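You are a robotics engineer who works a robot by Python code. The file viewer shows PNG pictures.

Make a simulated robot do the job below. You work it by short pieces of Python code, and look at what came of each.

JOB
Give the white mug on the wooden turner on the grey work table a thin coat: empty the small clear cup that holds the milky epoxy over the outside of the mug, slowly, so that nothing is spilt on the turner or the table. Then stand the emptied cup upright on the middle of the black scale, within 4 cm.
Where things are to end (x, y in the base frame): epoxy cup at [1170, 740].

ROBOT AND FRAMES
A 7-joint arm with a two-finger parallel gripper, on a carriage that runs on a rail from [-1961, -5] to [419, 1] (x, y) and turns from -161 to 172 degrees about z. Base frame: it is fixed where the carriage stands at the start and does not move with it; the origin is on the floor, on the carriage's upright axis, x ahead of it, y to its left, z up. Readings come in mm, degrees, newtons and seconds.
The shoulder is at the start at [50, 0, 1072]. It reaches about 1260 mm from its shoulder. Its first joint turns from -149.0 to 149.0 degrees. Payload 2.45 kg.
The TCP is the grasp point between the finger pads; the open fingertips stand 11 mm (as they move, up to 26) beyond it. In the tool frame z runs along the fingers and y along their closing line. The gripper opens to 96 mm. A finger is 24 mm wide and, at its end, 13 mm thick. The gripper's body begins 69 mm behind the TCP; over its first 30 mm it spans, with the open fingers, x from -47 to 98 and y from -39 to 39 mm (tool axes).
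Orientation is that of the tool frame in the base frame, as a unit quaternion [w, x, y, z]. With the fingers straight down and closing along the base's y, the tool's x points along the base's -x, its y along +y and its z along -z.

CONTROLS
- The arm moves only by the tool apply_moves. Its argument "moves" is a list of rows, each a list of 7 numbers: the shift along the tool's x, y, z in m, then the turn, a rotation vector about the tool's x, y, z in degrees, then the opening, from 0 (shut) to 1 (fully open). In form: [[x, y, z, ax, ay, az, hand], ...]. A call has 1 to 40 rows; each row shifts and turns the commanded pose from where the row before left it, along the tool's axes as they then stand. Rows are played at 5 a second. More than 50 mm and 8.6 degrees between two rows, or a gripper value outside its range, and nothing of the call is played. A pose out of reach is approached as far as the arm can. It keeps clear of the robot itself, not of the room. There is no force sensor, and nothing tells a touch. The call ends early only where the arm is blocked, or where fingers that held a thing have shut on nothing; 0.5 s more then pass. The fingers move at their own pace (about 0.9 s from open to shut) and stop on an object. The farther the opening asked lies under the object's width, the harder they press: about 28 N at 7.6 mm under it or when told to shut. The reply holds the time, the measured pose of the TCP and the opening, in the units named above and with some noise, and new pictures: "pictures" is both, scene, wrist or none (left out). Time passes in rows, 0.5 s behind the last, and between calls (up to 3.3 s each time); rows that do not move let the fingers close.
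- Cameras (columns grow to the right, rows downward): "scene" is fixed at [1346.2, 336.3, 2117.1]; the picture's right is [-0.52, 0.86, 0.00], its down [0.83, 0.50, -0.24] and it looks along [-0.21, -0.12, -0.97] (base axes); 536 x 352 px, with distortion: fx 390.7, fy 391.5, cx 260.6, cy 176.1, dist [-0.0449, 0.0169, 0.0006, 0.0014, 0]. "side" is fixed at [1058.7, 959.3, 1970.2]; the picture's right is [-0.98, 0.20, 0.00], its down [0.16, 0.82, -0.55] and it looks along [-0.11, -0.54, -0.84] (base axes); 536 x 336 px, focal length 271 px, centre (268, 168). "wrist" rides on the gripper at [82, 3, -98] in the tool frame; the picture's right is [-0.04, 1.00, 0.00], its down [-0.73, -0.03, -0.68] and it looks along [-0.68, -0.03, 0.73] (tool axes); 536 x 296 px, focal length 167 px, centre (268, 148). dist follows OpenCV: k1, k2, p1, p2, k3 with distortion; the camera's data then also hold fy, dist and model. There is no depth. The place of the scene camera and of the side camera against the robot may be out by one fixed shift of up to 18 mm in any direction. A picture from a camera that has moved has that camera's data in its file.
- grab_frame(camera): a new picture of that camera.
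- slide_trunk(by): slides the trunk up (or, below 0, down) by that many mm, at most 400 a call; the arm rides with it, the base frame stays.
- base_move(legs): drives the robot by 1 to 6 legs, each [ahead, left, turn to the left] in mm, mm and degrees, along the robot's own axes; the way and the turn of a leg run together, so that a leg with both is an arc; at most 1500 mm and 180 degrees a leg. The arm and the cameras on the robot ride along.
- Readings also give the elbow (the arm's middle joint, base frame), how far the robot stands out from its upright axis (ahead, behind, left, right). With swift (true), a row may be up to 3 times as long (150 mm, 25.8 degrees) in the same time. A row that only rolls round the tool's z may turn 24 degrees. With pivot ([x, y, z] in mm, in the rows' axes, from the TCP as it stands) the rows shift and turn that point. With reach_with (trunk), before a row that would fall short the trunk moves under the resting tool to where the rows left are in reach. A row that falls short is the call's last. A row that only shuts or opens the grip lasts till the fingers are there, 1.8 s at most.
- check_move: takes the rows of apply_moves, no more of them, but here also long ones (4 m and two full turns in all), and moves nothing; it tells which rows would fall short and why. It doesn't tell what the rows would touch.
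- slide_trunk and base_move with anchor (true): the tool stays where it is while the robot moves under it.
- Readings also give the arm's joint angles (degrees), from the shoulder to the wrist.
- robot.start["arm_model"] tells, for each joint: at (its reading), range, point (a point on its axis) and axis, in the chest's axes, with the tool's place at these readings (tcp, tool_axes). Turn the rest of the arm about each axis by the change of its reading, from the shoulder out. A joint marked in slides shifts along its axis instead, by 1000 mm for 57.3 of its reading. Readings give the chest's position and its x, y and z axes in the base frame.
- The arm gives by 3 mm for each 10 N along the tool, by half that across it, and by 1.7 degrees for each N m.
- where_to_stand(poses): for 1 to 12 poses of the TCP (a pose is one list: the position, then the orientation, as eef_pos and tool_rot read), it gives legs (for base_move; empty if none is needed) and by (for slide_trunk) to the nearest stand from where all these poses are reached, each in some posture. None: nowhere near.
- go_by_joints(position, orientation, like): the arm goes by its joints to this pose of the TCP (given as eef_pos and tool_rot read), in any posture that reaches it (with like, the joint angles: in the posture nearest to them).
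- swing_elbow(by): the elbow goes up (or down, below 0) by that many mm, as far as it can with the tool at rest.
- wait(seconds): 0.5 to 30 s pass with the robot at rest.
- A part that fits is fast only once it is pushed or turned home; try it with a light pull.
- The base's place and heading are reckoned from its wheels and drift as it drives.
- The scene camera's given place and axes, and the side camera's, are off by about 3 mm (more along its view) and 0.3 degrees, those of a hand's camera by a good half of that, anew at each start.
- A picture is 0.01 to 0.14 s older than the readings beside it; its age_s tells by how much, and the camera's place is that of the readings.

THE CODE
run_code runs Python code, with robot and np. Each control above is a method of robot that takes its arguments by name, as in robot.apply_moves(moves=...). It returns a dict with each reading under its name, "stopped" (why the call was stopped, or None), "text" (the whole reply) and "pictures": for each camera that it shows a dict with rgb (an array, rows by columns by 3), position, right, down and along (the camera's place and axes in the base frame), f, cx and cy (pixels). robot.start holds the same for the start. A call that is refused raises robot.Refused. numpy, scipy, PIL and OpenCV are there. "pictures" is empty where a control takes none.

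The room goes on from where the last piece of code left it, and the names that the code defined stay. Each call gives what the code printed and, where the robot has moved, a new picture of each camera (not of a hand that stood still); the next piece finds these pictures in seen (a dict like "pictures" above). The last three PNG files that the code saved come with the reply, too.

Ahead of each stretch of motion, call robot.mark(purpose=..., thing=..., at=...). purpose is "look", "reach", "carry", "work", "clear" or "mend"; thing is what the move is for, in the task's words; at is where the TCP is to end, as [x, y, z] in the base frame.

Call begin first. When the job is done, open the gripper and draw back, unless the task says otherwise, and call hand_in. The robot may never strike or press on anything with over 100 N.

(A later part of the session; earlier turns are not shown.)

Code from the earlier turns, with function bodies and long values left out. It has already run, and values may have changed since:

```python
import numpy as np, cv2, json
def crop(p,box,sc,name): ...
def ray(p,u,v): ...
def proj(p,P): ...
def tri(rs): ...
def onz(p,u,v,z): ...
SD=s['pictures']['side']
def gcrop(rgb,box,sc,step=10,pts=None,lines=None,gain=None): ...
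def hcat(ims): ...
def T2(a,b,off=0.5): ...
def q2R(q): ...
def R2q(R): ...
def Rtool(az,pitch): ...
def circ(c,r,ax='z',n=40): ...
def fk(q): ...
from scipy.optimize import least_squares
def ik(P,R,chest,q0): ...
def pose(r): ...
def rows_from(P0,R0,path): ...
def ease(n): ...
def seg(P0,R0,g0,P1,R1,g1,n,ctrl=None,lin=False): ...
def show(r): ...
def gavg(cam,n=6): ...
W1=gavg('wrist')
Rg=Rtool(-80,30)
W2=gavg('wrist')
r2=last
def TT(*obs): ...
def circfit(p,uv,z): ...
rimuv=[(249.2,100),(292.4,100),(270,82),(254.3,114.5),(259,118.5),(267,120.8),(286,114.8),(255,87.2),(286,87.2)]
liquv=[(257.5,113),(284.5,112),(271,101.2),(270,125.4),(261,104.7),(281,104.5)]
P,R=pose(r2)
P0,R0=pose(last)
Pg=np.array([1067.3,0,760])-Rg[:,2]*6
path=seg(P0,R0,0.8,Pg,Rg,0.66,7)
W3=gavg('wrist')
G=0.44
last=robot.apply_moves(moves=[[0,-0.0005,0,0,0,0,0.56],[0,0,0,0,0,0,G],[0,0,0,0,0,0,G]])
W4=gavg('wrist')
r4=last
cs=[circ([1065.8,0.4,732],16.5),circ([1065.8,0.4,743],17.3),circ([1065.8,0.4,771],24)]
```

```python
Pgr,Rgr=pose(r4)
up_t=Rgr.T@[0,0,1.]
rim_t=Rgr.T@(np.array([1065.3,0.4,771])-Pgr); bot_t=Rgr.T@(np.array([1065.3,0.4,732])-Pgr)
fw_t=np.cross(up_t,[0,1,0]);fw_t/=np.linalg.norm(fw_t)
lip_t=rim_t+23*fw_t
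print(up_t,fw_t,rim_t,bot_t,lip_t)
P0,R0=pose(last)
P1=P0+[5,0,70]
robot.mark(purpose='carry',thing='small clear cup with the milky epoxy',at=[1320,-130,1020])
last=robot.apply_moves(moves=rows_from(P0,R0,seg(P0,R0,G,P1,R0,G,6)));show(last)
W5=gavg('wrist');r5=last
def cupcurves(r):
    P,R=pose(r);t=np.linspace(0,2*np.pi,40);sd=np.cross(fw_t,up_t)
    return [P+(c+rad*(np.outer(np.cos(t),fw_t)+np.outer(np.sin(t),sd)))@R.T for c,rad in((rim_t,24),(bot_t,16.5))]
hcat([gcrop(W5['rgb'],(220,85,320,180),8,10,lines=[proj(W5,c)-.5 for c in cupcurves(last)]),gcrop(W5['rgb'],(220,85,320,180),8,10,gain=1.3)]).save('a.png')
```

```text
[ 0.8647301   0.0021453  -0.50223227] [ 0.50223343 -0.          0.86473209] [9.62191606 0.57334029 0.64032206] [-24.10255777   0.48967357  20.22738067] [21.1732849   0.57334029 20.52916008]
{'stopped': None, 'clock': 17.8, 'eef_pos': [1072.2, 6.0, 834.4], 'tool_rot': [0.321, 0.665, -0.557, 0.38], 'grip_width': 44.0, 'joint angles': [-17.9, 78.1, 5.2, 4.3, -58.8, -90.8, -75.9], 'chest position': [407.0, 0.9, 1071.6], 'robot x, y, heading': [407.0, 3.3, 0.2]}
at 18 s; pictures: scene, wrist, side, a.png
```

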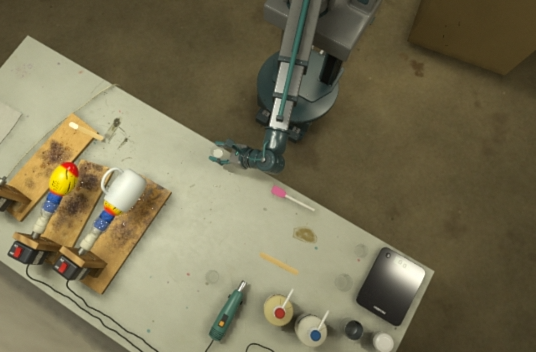

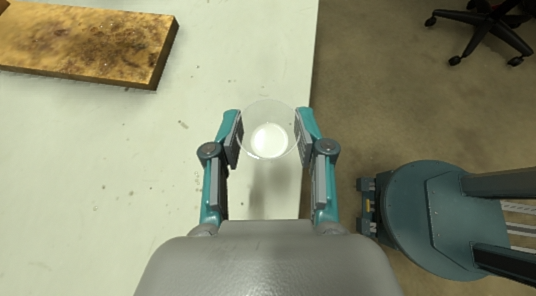

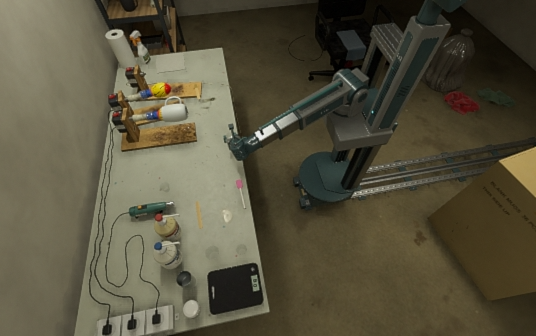

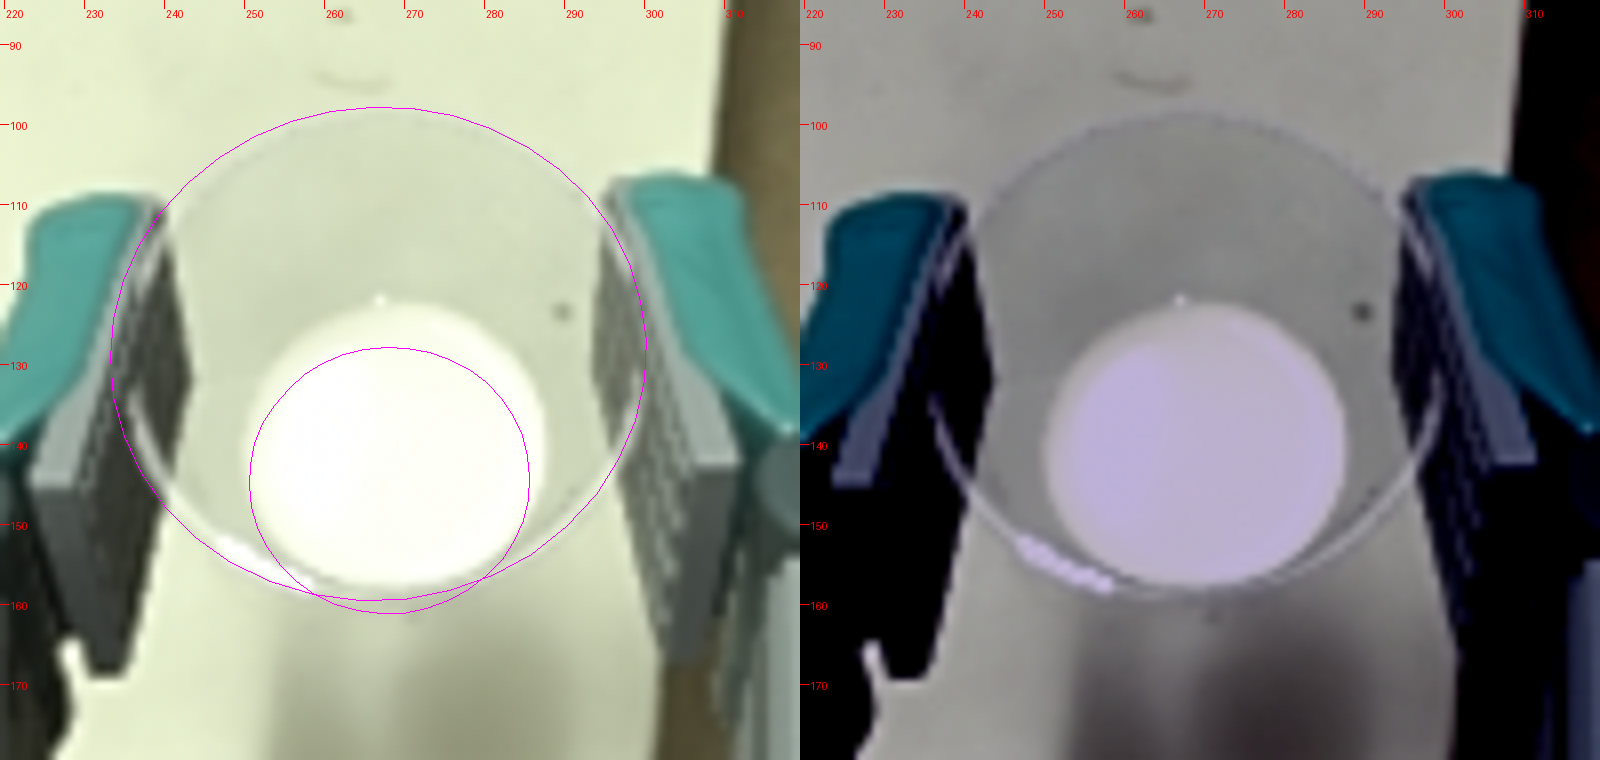

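```python
P0,R0=pose(last)
AZ=-98
P1=np.array([1322,-118,1015.]);R1=Rtool(AZ,30)
path=seg(P0,R0,G,P1,R1,G,16,ctrl=[P0+[10,0,110],[1190,-60,1025]])
rows=rows_from(P0,R0,path);print(robot.check_move(moves=rows)['text'])
robot.mark(purpose='carry',thing='small clear cup with the milky epoxy',at=P1.tolist())
last=robot.apply_moves(moves=rows);show(last)
W6=gavg('wrist');r6=last;S6=gavg('scene');D6=gavg('side')
cm=[circ([1290,-162,906],36,'x'),circ([1345,-162,906],46,'x'),circ([1402,-162,906],40,'x')]
gcrop(W6['rgb'],(120,50,360,220),6,10,lines=[proj(W6,c)-.5 for c in cm]).save('a.png')
```

```text
every row is in reach
{'stopped': None, 'clock': 21.4, 'eef_pos': [1319.3, -118.6, 1016.2], 'tool_rot': [-0.376, -0.568, 0.653, -0.331], 'grip_width': 44.0, 'joint angles': [-4.2, 93.4, 12.8, 11.9, -60.2, -102.2, -86.6], 'chest position': [407.0, 0.9, 1071.6], 'robot x, y, heading': [407.0, 3.3, 0.3]}
at 21 s; pictures: scene, wrist, side, a.png
```

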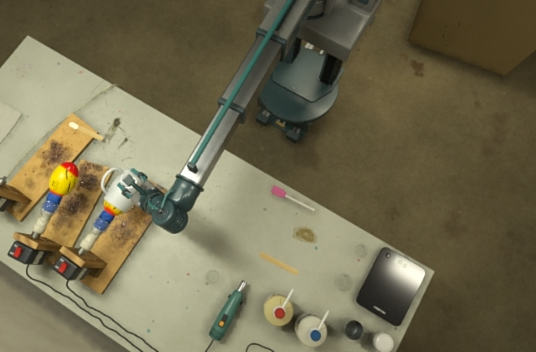

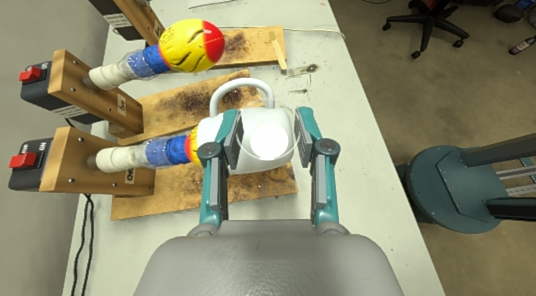

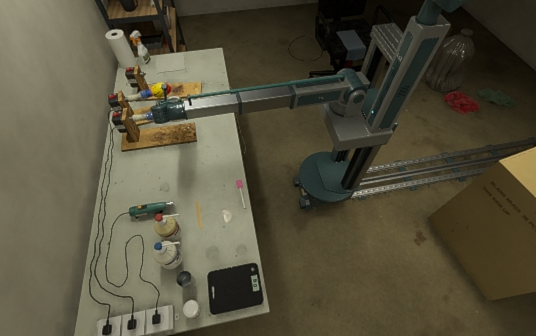

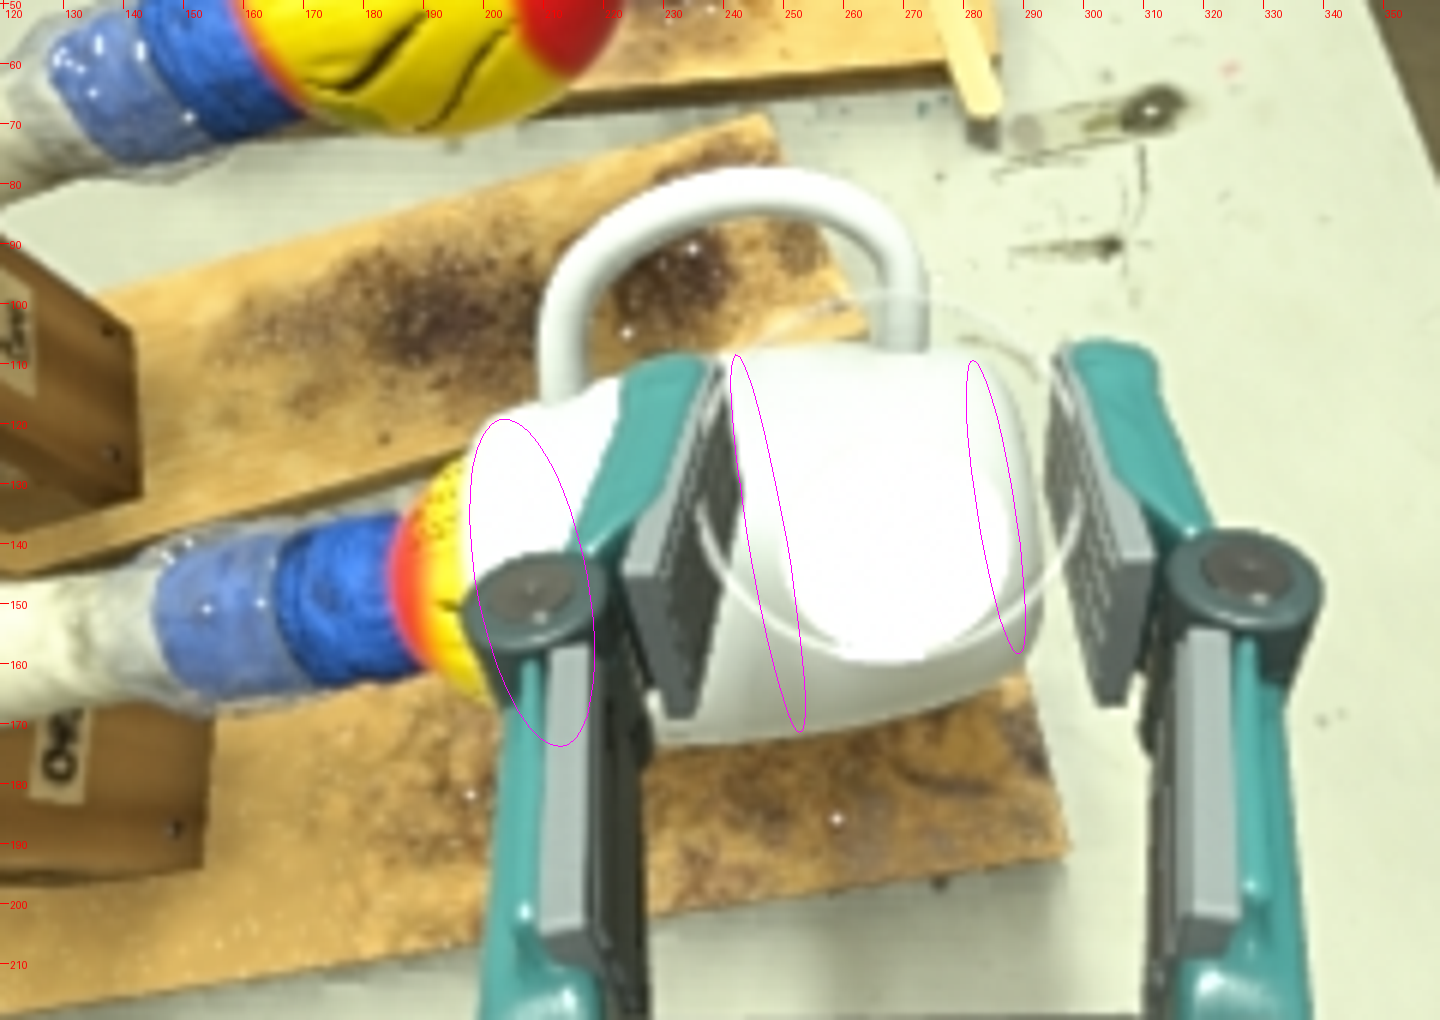

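```python
sil=[(W6,[(240,107.6),(250,106.8),(262,107),(277,108.2),(220,112.7),(205,117.5),(230,173.6),(245,173),(260,171),(275,167),(285,162.5)]),
     (W1,[(75,220.5),(85,222),(95,227.5),(102,234),(60,255),(75,259),(50,250.5)])]
def prof(x,v): return v[3]-v[4]*((x-v[5])/60)**2
def res(v):
    out=[]
    for p,uv in sil:
        for u,w in uv:
            o,d=ray(p,u+.5,w+.5);t=np.linspace(150,1000,1700);Q=o+np.outer(t,d)
            Q=Q[(Q[:,0]>1283)&(Q[:,0]<1404)]
            e=np.hypot(Q[:,1]-v[0]-v[2]*(Q[:,0]-1345),Q[:,2]-v[1])-prof(Q[:,0],v)
            out.append(e.min()*(1 if p is W6 else .4))
    return out
o=least_squares(res,[-161,906,0,47,8,1345]);print(o.x.round(3),np.round(o.fun,1));MUG=o.x
print('handle',TT((W6,246,80.5),(SD,174,96.6)),'board',TT((W6,297.5,191.3),(W2,143.8,44.3)),TT((W6,297.5,191.3),(W1,115.3,186.3)))
g=np.mgrid[-23:23:.4,-23:23:.4,0.1:38:.25].reshape(3,-1).T;g=g[np.hypot(g[:,0],g[:,1])<15.5+6.5*g[:,2]/38];dv=.4*.4*.25/1000
print('full',len(g)*dv,[(h,round((g[:,2]<h).sum()*dv,1)) for h in(6,8,10,12)])
TH=np.arange(30,84,2.);VV=[]
for th in TH:
    t=np.radians(th);VV.append((((g[:,2]-38)*np.cos(t)-(g[:,0]-22)*np.sin(t))<0).sum()*dv)
print([(a,round(b,2)) for a,b in zip(TH.tolist(),map(float,VV))])
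```

```text
[-1.644240e+02  9.006310e+02 -2.900000e-02  4.824000e+01  9.652000e+00
  1.348628e+03] [ 0.4  0.2 -0.2  0.  -0.6  0.4  0.  -0.2  0.2  0.4 -0.4 -0.1  0.4 -0.4
 -0.1 -0.7  0.1  0.4]
handle (array([1329.7, -212.5,  973.3]), [2.1, 2.1]) board (array([1267.6,  -83.1,  750.6]), [0.5, 0.5]) (array([1266.6,  -84.1,  750.3]), [0.9, 0.9])
full 42.37120000000001 [(6, np.float64(4.8)), (8, np.float64(6.6)), (10, np.float64(8.4)), (12, np.float64(10.3))]
[(30.0, 25.65), (32.0, 24.59), (34.0, 23.26), (36.0, 22.03), (38.0, 20.74), (40.0, 19.47), (42.0, 18.14), (44.0, 16.76), (46.0, 15.32), (48.0, 13.88), (50.0, 12.49), (52.0, 11.15), (54.0, 9.88), (56.0, 8.68), (58.0, 7.55), (60.0, 6.49), (62.0, 5.48), (64.0, 4.59), (66.0, 3.74), (68.0, 2.96), (70.0, 2.26), (72.0, 1.63), (74.0, 1.07), (76.0, 0.6), (78.0, 0.23), (80.0, 0.01), (82.0, 0.0)]
at 21 s; pictures: none, as the robot has not moved
```

```python
def yline(x): return -163.0-0.03*(x-1345)
def pourpose(x,th,z=976,dy=0):
    R=Rtool(AZ,30+th);return np.array([x,yline(x)+dy,z])-R@lip_t,R
def lipnow(r):
    P,R=pose(r);return (P+R@lip_t).round(1),round(float(np.degrees(np.arccos((R@up_t)[2]))),1)
def mugcurves():
    xs=np.linspace(1290,1400,12)
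    return [circ([x,yline(x),902],prof(x,MUG),'x') for x in(1290,1348,1402)]+[np.stack([xs,yline(xs),902+prof(xs,MUG)],1)]
P0,R0=pose(last);P1,R1=pourpose(1315,46)
rows=rows_from(P0,R0,seg(P0,R0,G,P1,R1,G,15,ctrl=[[1317,-140,1014]]));print(robot.check_move(moves=rows)['text'])
robot.mark(purpose='work',thing='pour the milky epoxy over the white mug',at=P1.tolist())
last=robot.apply_moves(moves=rows);show(last);print(lipnow(last))
W7=gavg('wrist');r7=last
hcat([gcrop(W7['rgb'],(170,60,320,200),5,10,lines=[proj(W7,c)-.5 for c in mugcurves()+cupcurves(last)]),gcrop(W7['rgb'],(220,85,320,180),8,10)]).save('a.png')
```

```text
every row is in reach
{'stopped': None, 'clock': 24.8, 'eef_pos': [1320.4, -136.5, 991.1], 'tool_rot': [-0.093, -0.649, 0.751, -0.081], 'grip_width': 44.0, 'joint angles': [5.6, 98.4, 12.6, 11.7, -14.3, -98.8, -89.4], 'chest position': [407.0, 0.9, 1071.6], 'robot x, y, heading': [407.0, 3.3, 0.3]}
(array([1316.1, -161.7,  976.4]), 45.7)
at 25 s; pictures: scene, wrist, side, a.png
```

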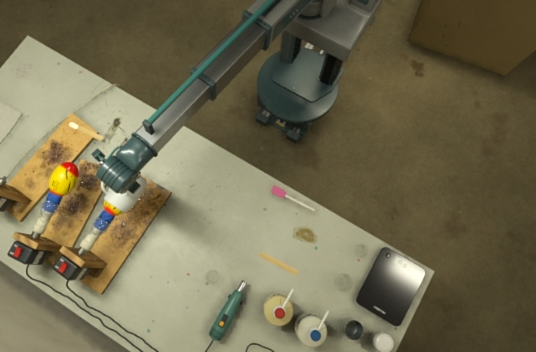

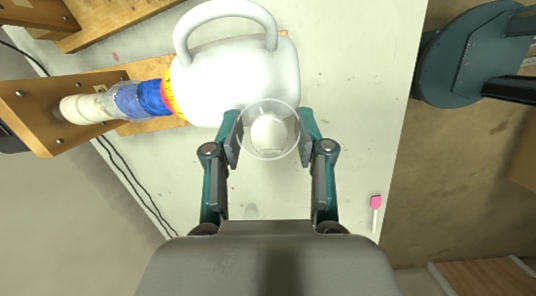

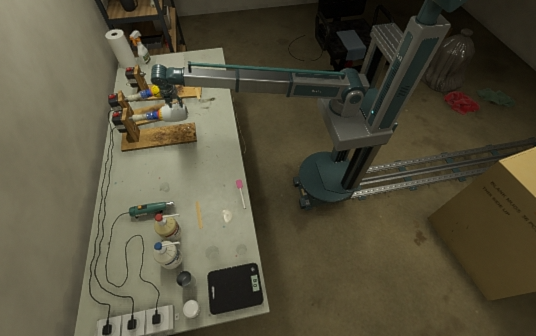

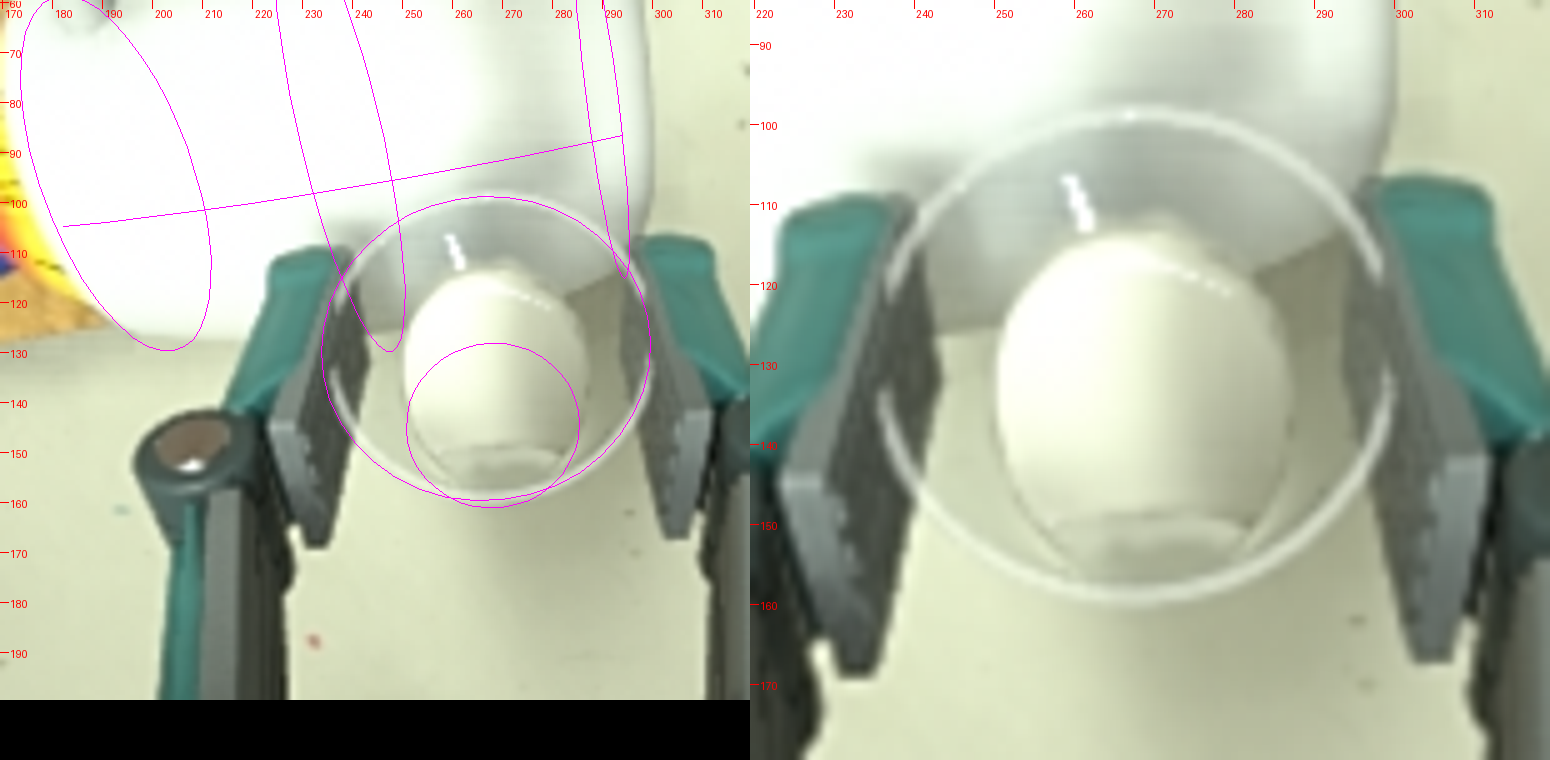

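```python
cur=[1315,46,976]
log=[]
def pour(x,th,z,n):
    global cur,last
    P0,R0=pourpose(*cur);path=[]
    for t in np.arange(1,n+1)/n:
        c=np.array(cur)*(1-t)+np.array([x,th,z])*t;path.append((*pourpose(*c),G))
    robot.mark(purpose='work',thing='pour the milky epoxy over the white mug',at=path[-1][0].tolist())
    last=robot.apply_moves(moves=rows_from(P0,R0,path),pictures='wrist');cur=[x,th,z]
    log.append(last);print(last['stopped'],last['clock'],lipnow(last),last['grip_width'],last['joint angles'])
    assert last['stopped'] is None
def view(k=2):
    hcat([gcrop(r['pictures']['wrist']['rgb'],(200,30,335,175),12//max(k,2),20) for r in log[-k:]]).save('a.png')
pour(1314,53,974,10);pour(1314,58,972,12);view()
```

```text
None 27.8 (array([1313.8, -162. ,  974.5]), 52.5) 44.0 [7.4, 98.8, 12.5, 11.7, -7.4, -98.9, -90.2]
None 30.7 (array([1313.9, -160.8,  972.4]), 57.7) 44.0 [8.8, 98.9, 12.6, 11.7, -2.1, -99.0, -90.8]
at 31 s; pictures: scene, wrist, side, a.png
```

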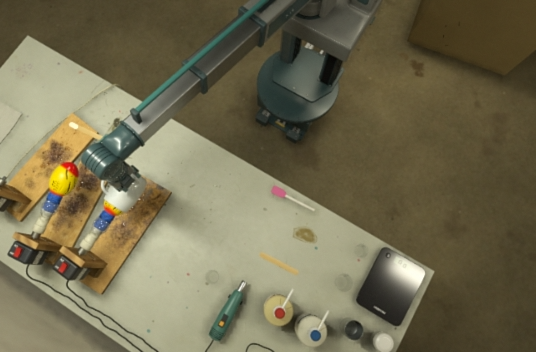

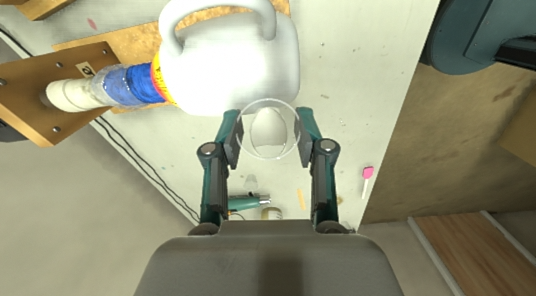

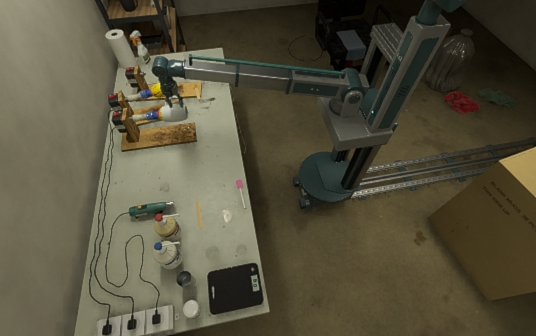

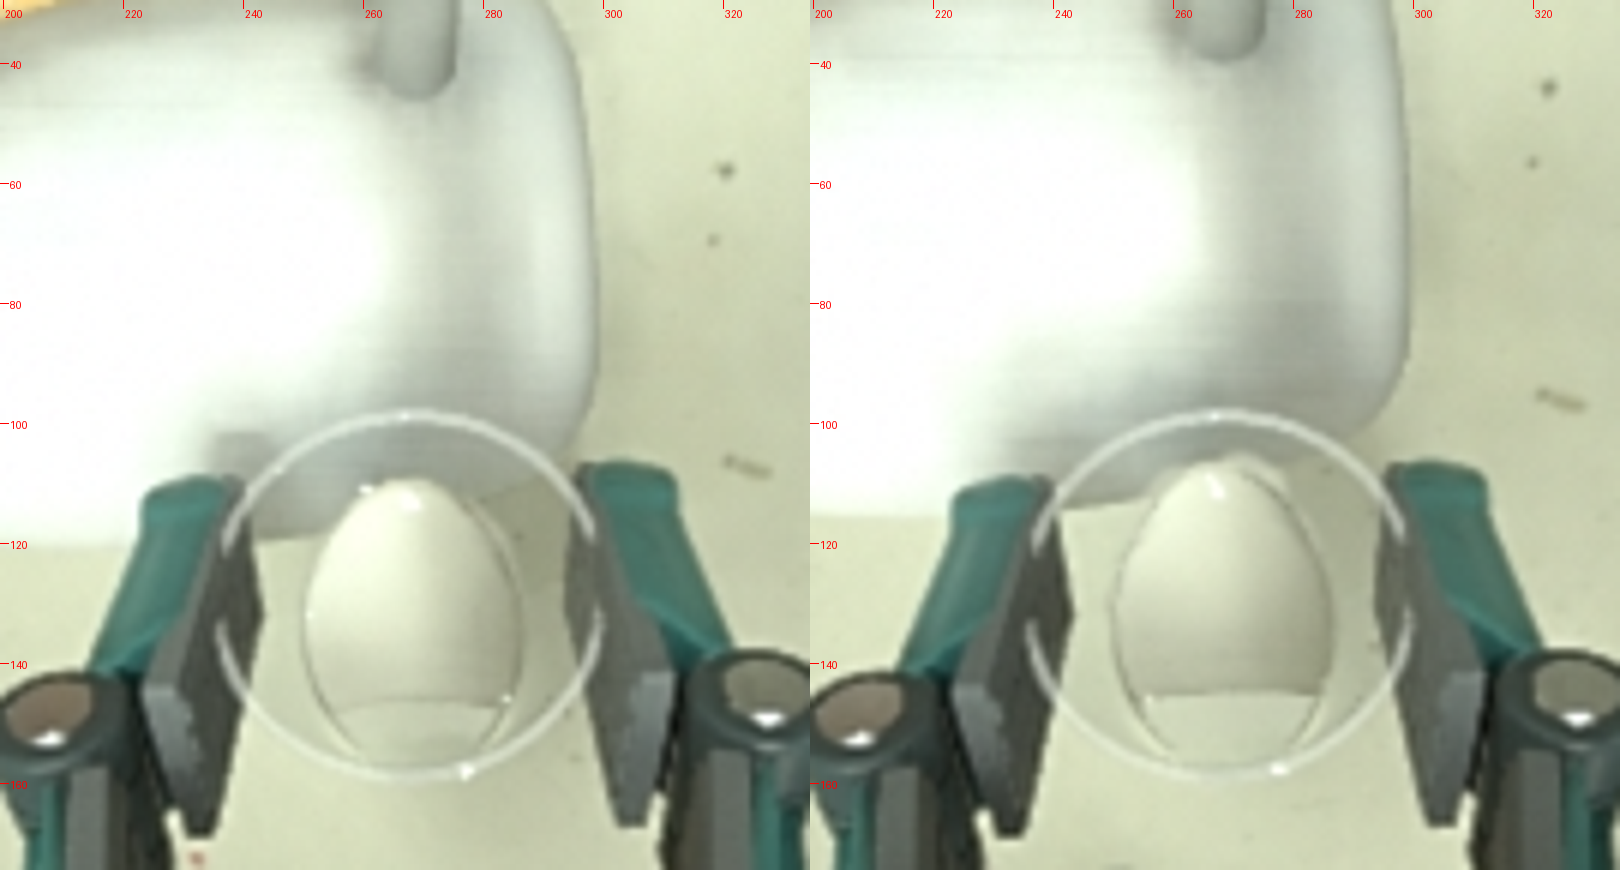

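```python
W8=log[-1]['pictures']['wrist']
sil=[sil[0],(W8,[(203,115.7),(215,116),(246,113.8),(283,104.7)]),(W7,[(200,127),(212,127.7),(246,125.3),(284,118)])]
def res(v):
    out=[]
    for p,uv in sil:
        for u,w in uv:
            o,d=ray(p,u+.5,w+.5);t=np.linspace(100,400,1200);Q=o+np.outer(t,d)
            Q=Q[(Q[:,0]>1283)&(Q[:,0]<1406)]
            out.append((np.hypot(Q[:,1]-v[0]-v[2]*(Q[:,0]-1345),Q[:,2]-v[1])-prof(Q[:,0],v)).min())
    return out
o=least_squares(res,MUG);print(o.x.round(3).tolist(),np.round(o.fun,1))
pour(1314,63,972,12);pour(1315,66,972,12);view()
```

```text
[-166.014, 896.379, -0.03, 48.723, 8.303, 1348.936] [ 0.8  0.5 -0.2 -0.5 -0.6 -0.1  0.2  0.2  0.5  0.3 -1.1  0.2 -0.2 -0.5
  0.2  0.4 -0.1 -1.4  1.4]
None 33.8 (array([1315.5, -160.5,  973.5]), 62.9) 44.0 [10.1, 99.1, 12.5, 11.7, 3.1, -99.1, -91.4]
None 36.5 (array([1315.7, -160.2,  972.8]), 65.9) 44.0 [10.9, 99.0, 12.6, 11.8, 6.2, -99.2, -91.6]
at 37 s; pictures: scene, wrist, side, a.png
```

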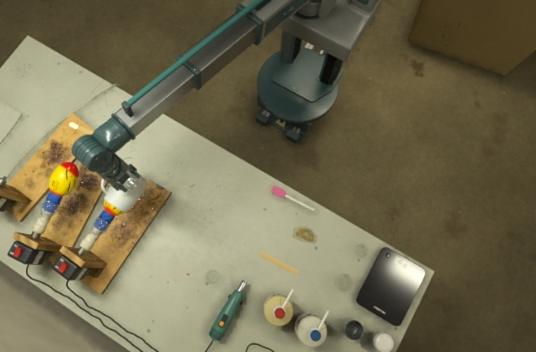

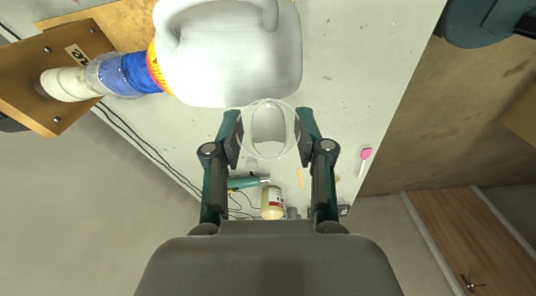

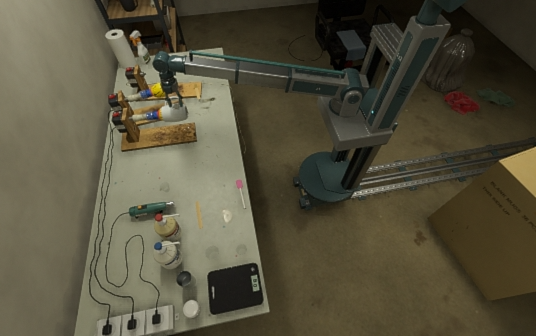

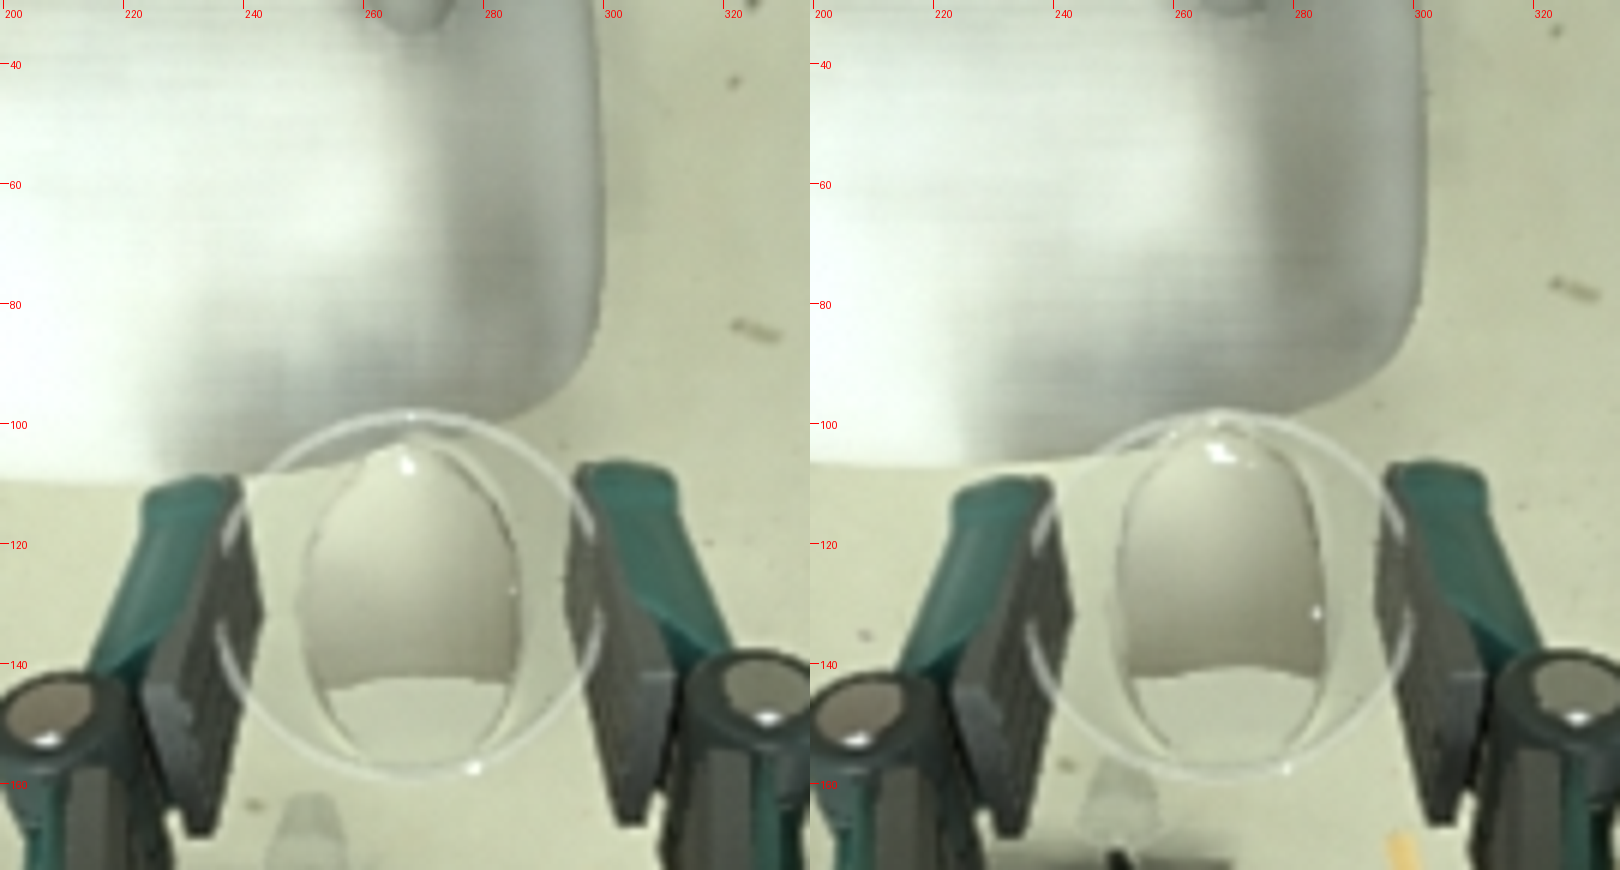

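```python
cur=cur+[0]
def pour(x,th,z,dy,n):
    global cur,last
    P0,R0=pourpose(*cur);path=[]
    for t in np.arange(1,n+1)/n:
        c=np.array(cur)*(1-t)+np.array([x,th,z,dy])*t;path.append((*pourpose(*c),G))
    robot.mark(purpose='work',thing='pour the milky epoxy over the white mug',at=path[-1][0].tolist())
    last=robot.apply_moves(moves=rows_from(P0,R0,path),pictures='wrist');cur=[x,th,z,dy]
    log.append(last);print(last['stopped'],last['clock'],lipnow(last),last['grip_width'],last['joint angles'])
    assert last['stopped'] is None
pour(1317,68.5,968,-4,12);pour(1321,71,968,-4,15);view()
```

```text
None 39.3 (array([1317.3, -164.2,  968.8]), 68.4) 44.0 [11.9, 98.7, 12.7, 11.9, 8.7, -99.2, -92.2]
None 42.6 (array([1322.7, -164.9,  970.3]), 70.8) 44.0 [12.5, 98.7, 12.9, 12.0, 11.1, -99.5, -92.4]
at 43 s; pictures: scene, wrist, side, a.png
```

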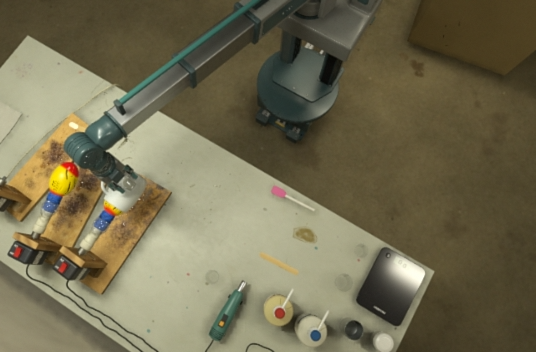

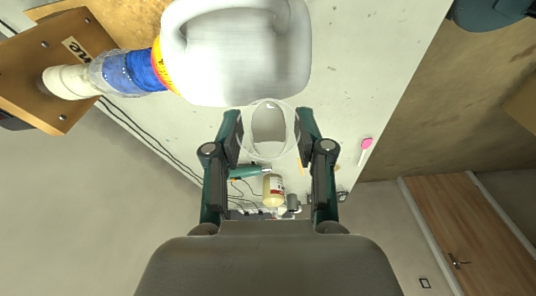

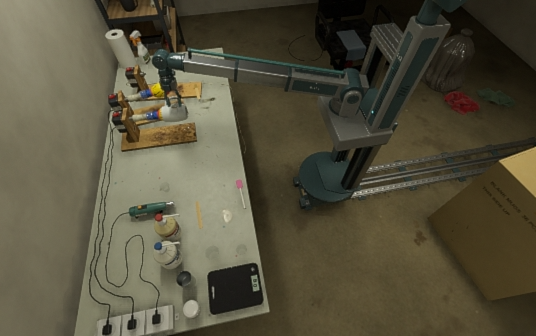

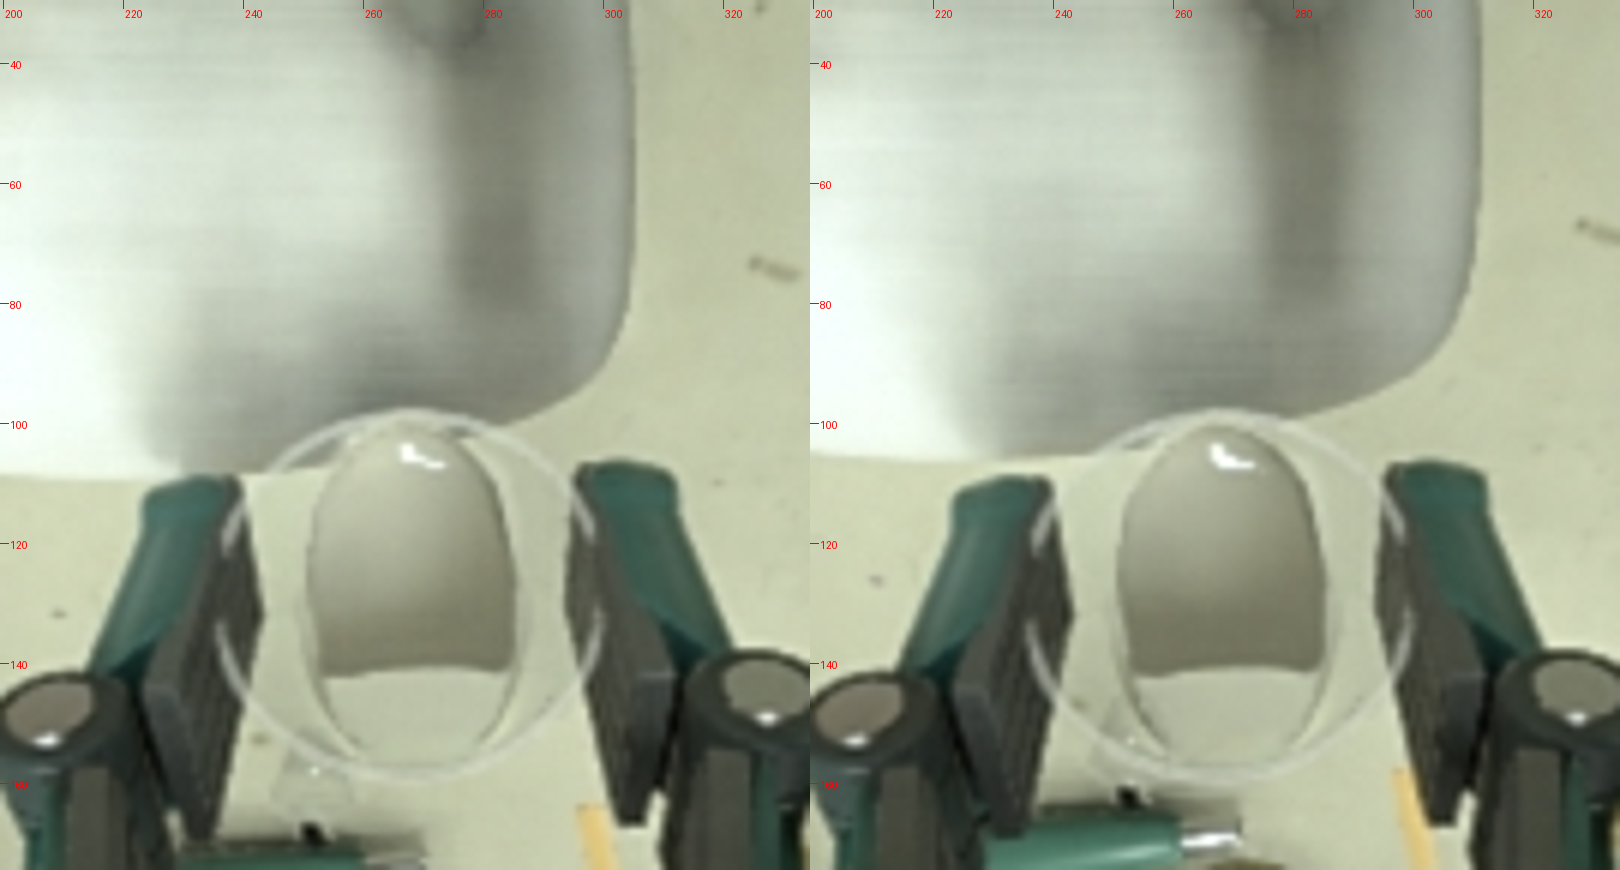

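```python
pour(1321,74,966,-4,15);pour(1322,77,965,-4,15);view()
```

```text
None 45.6 (array([1320.4, -164.6,  965.6]), 73.5) 44.0 [13.2, 98.4, 12.8, 12.0, 14.0, -99.4, -92.7]
None 49.1 (array([1323.6, -165. ,  966.5]), 77.1) 44.0 [14.1, 98.2, 12.9, 12.1, 17.3, -99.6, -93.1]
at 49 s; pictures: scene, wrist, side, a.png
```

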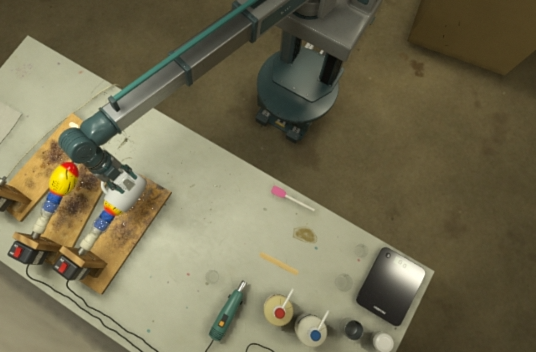

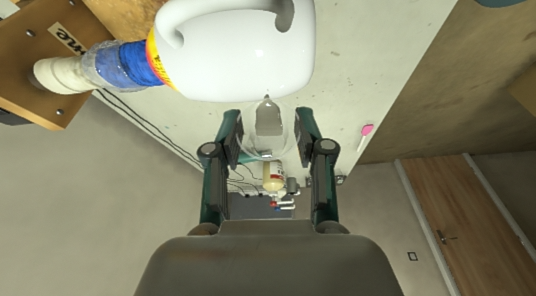

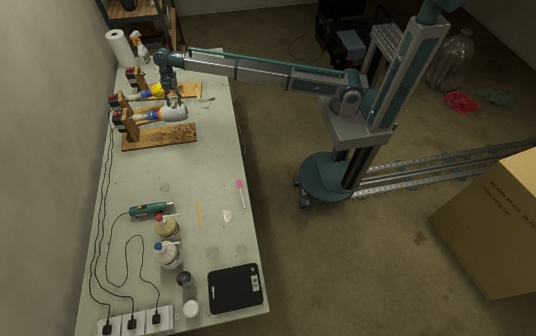

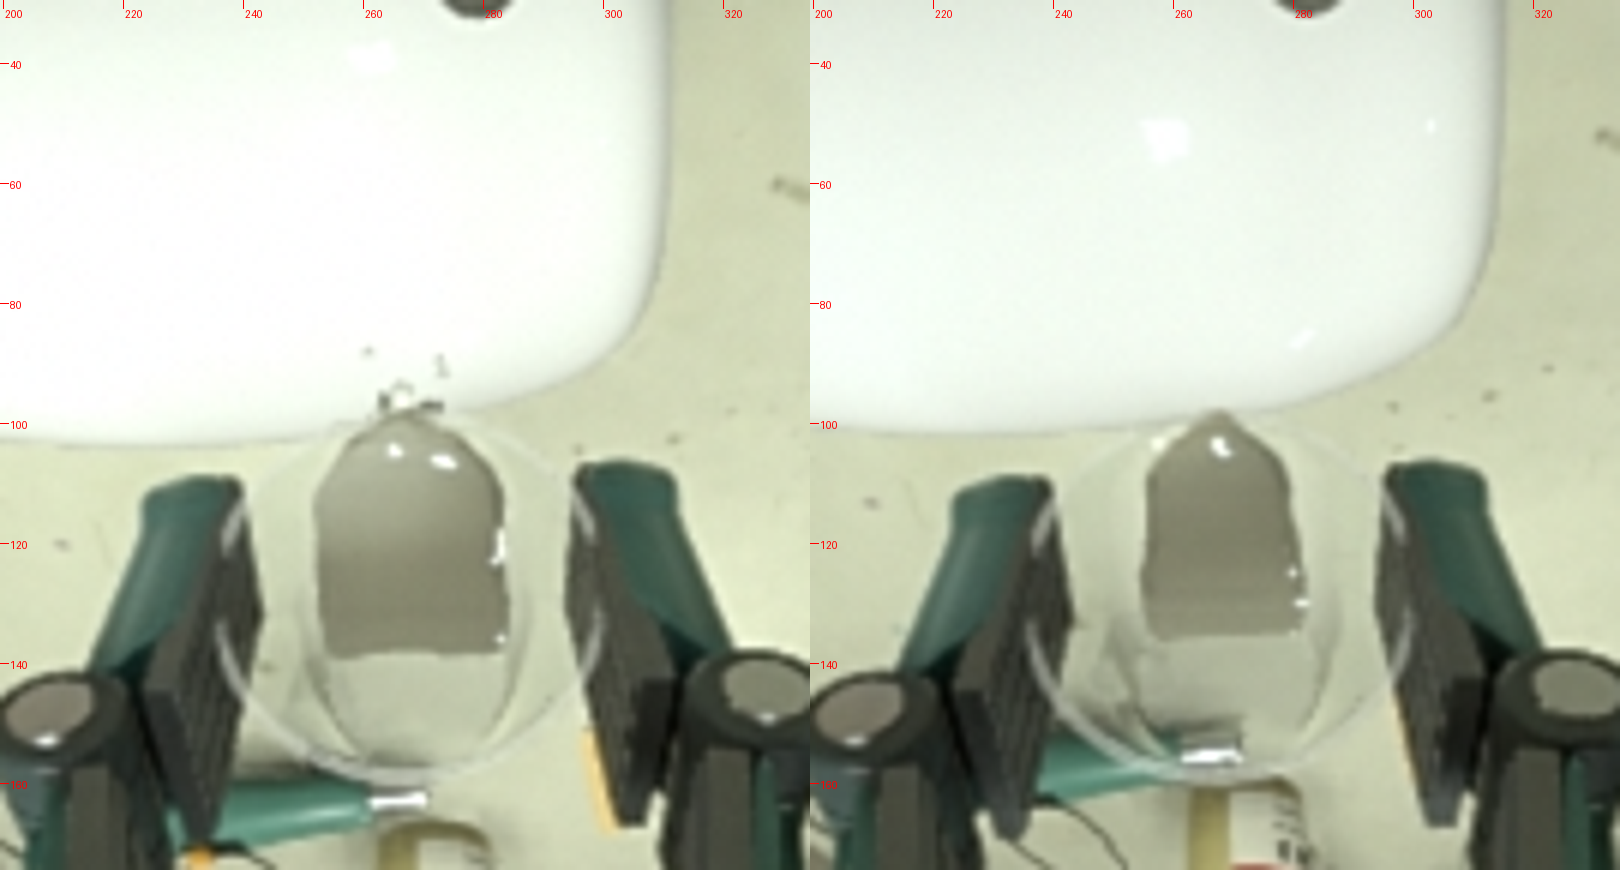

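```python
pour(1342,79,966,-4,22);pour(1360,82,966,-4,22);view()
```

```text
None 54.0 (array([1344.2, -164.9,  965.6]), 78.8) 44.0 [14.2, 97.8, 13.5, 12.6, 19.1, -99.6, -93.0]
None 58.6 (array([1361.1, -165.6,  965.1]), 81.8) 44.0 [14.8, 97.5, 13.9, 13.1, 22.1, -99.3, -93.2]
at 59 s; pictures: scene, wrist, side, a.png
```

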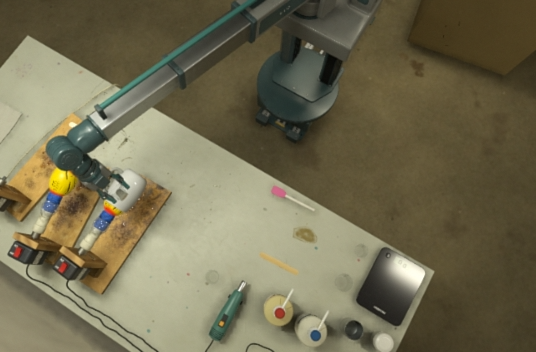

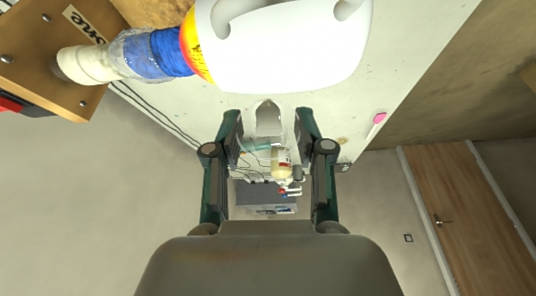

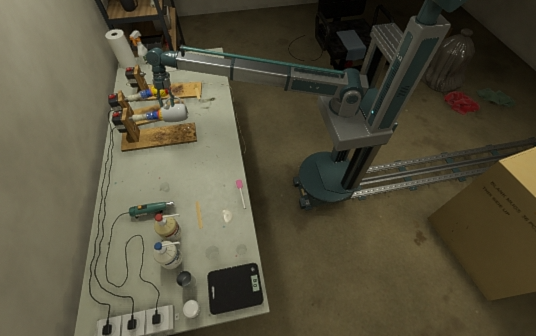

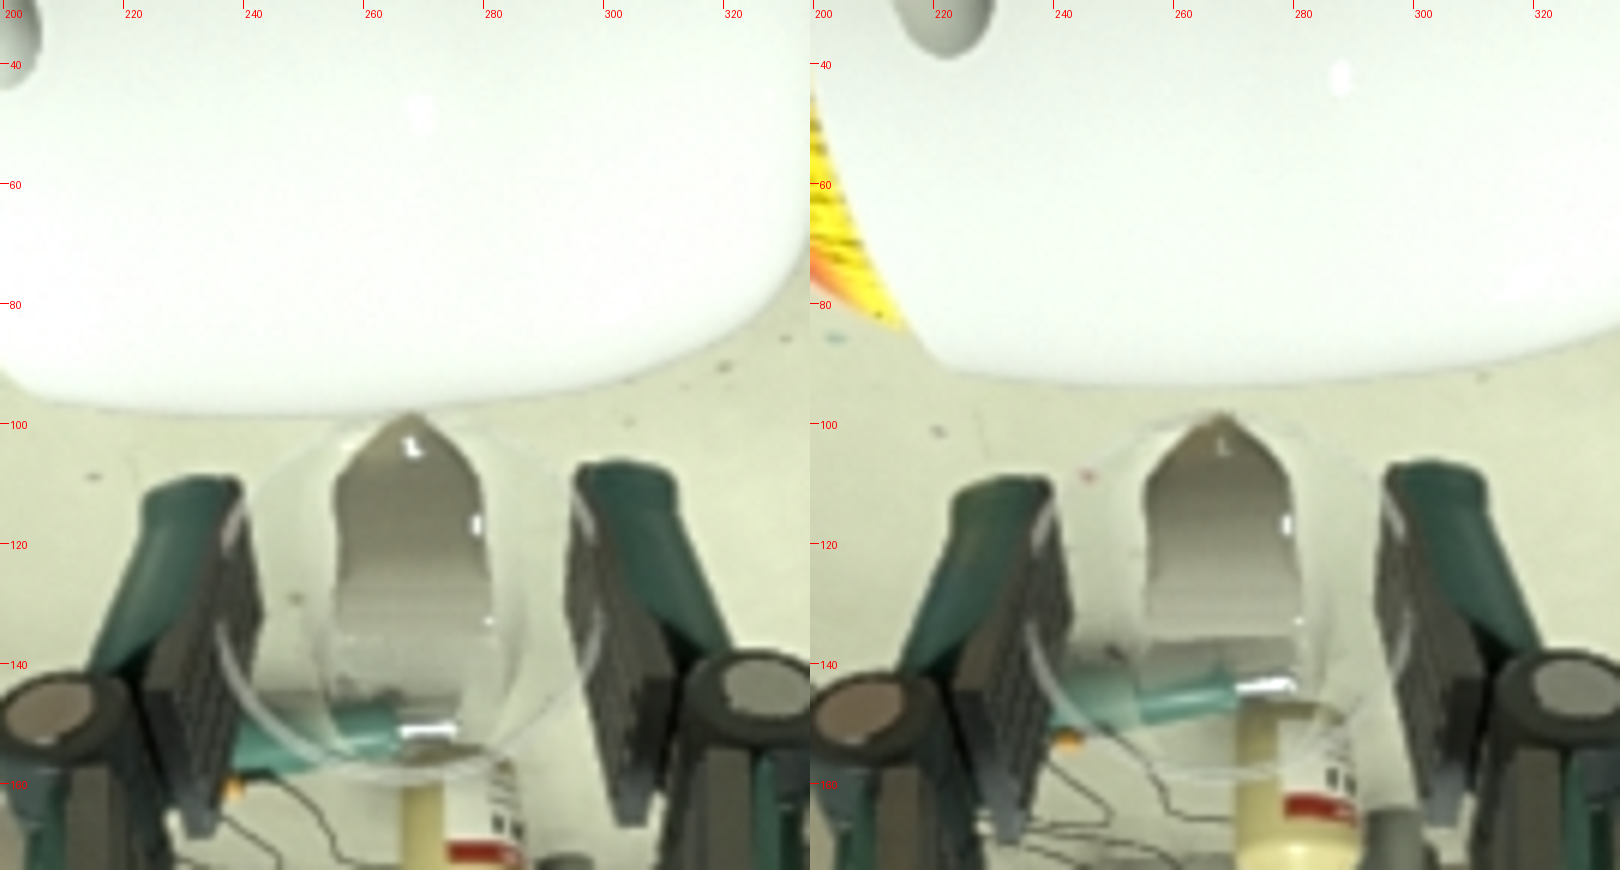

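```python
pour(1367,85,966,-4,18);pour(1370,88,966,-4,18);view()
```

```text
None 62.3 (array([1368.8, -164.2,  963.7]), 84.9) 44.0 [15.3, 97.1, 14.2, 13.4, 25.3, -99.5, -93.3]
None 66.6 (array([1372.2, -165.3,  966.8]), 88.0) 44.0 [16.0, 96.9, 14.3, 13.5, 28.3, -100.1, -93.4]
at 67 s; pictures: scene, wrist, side, a.png
```

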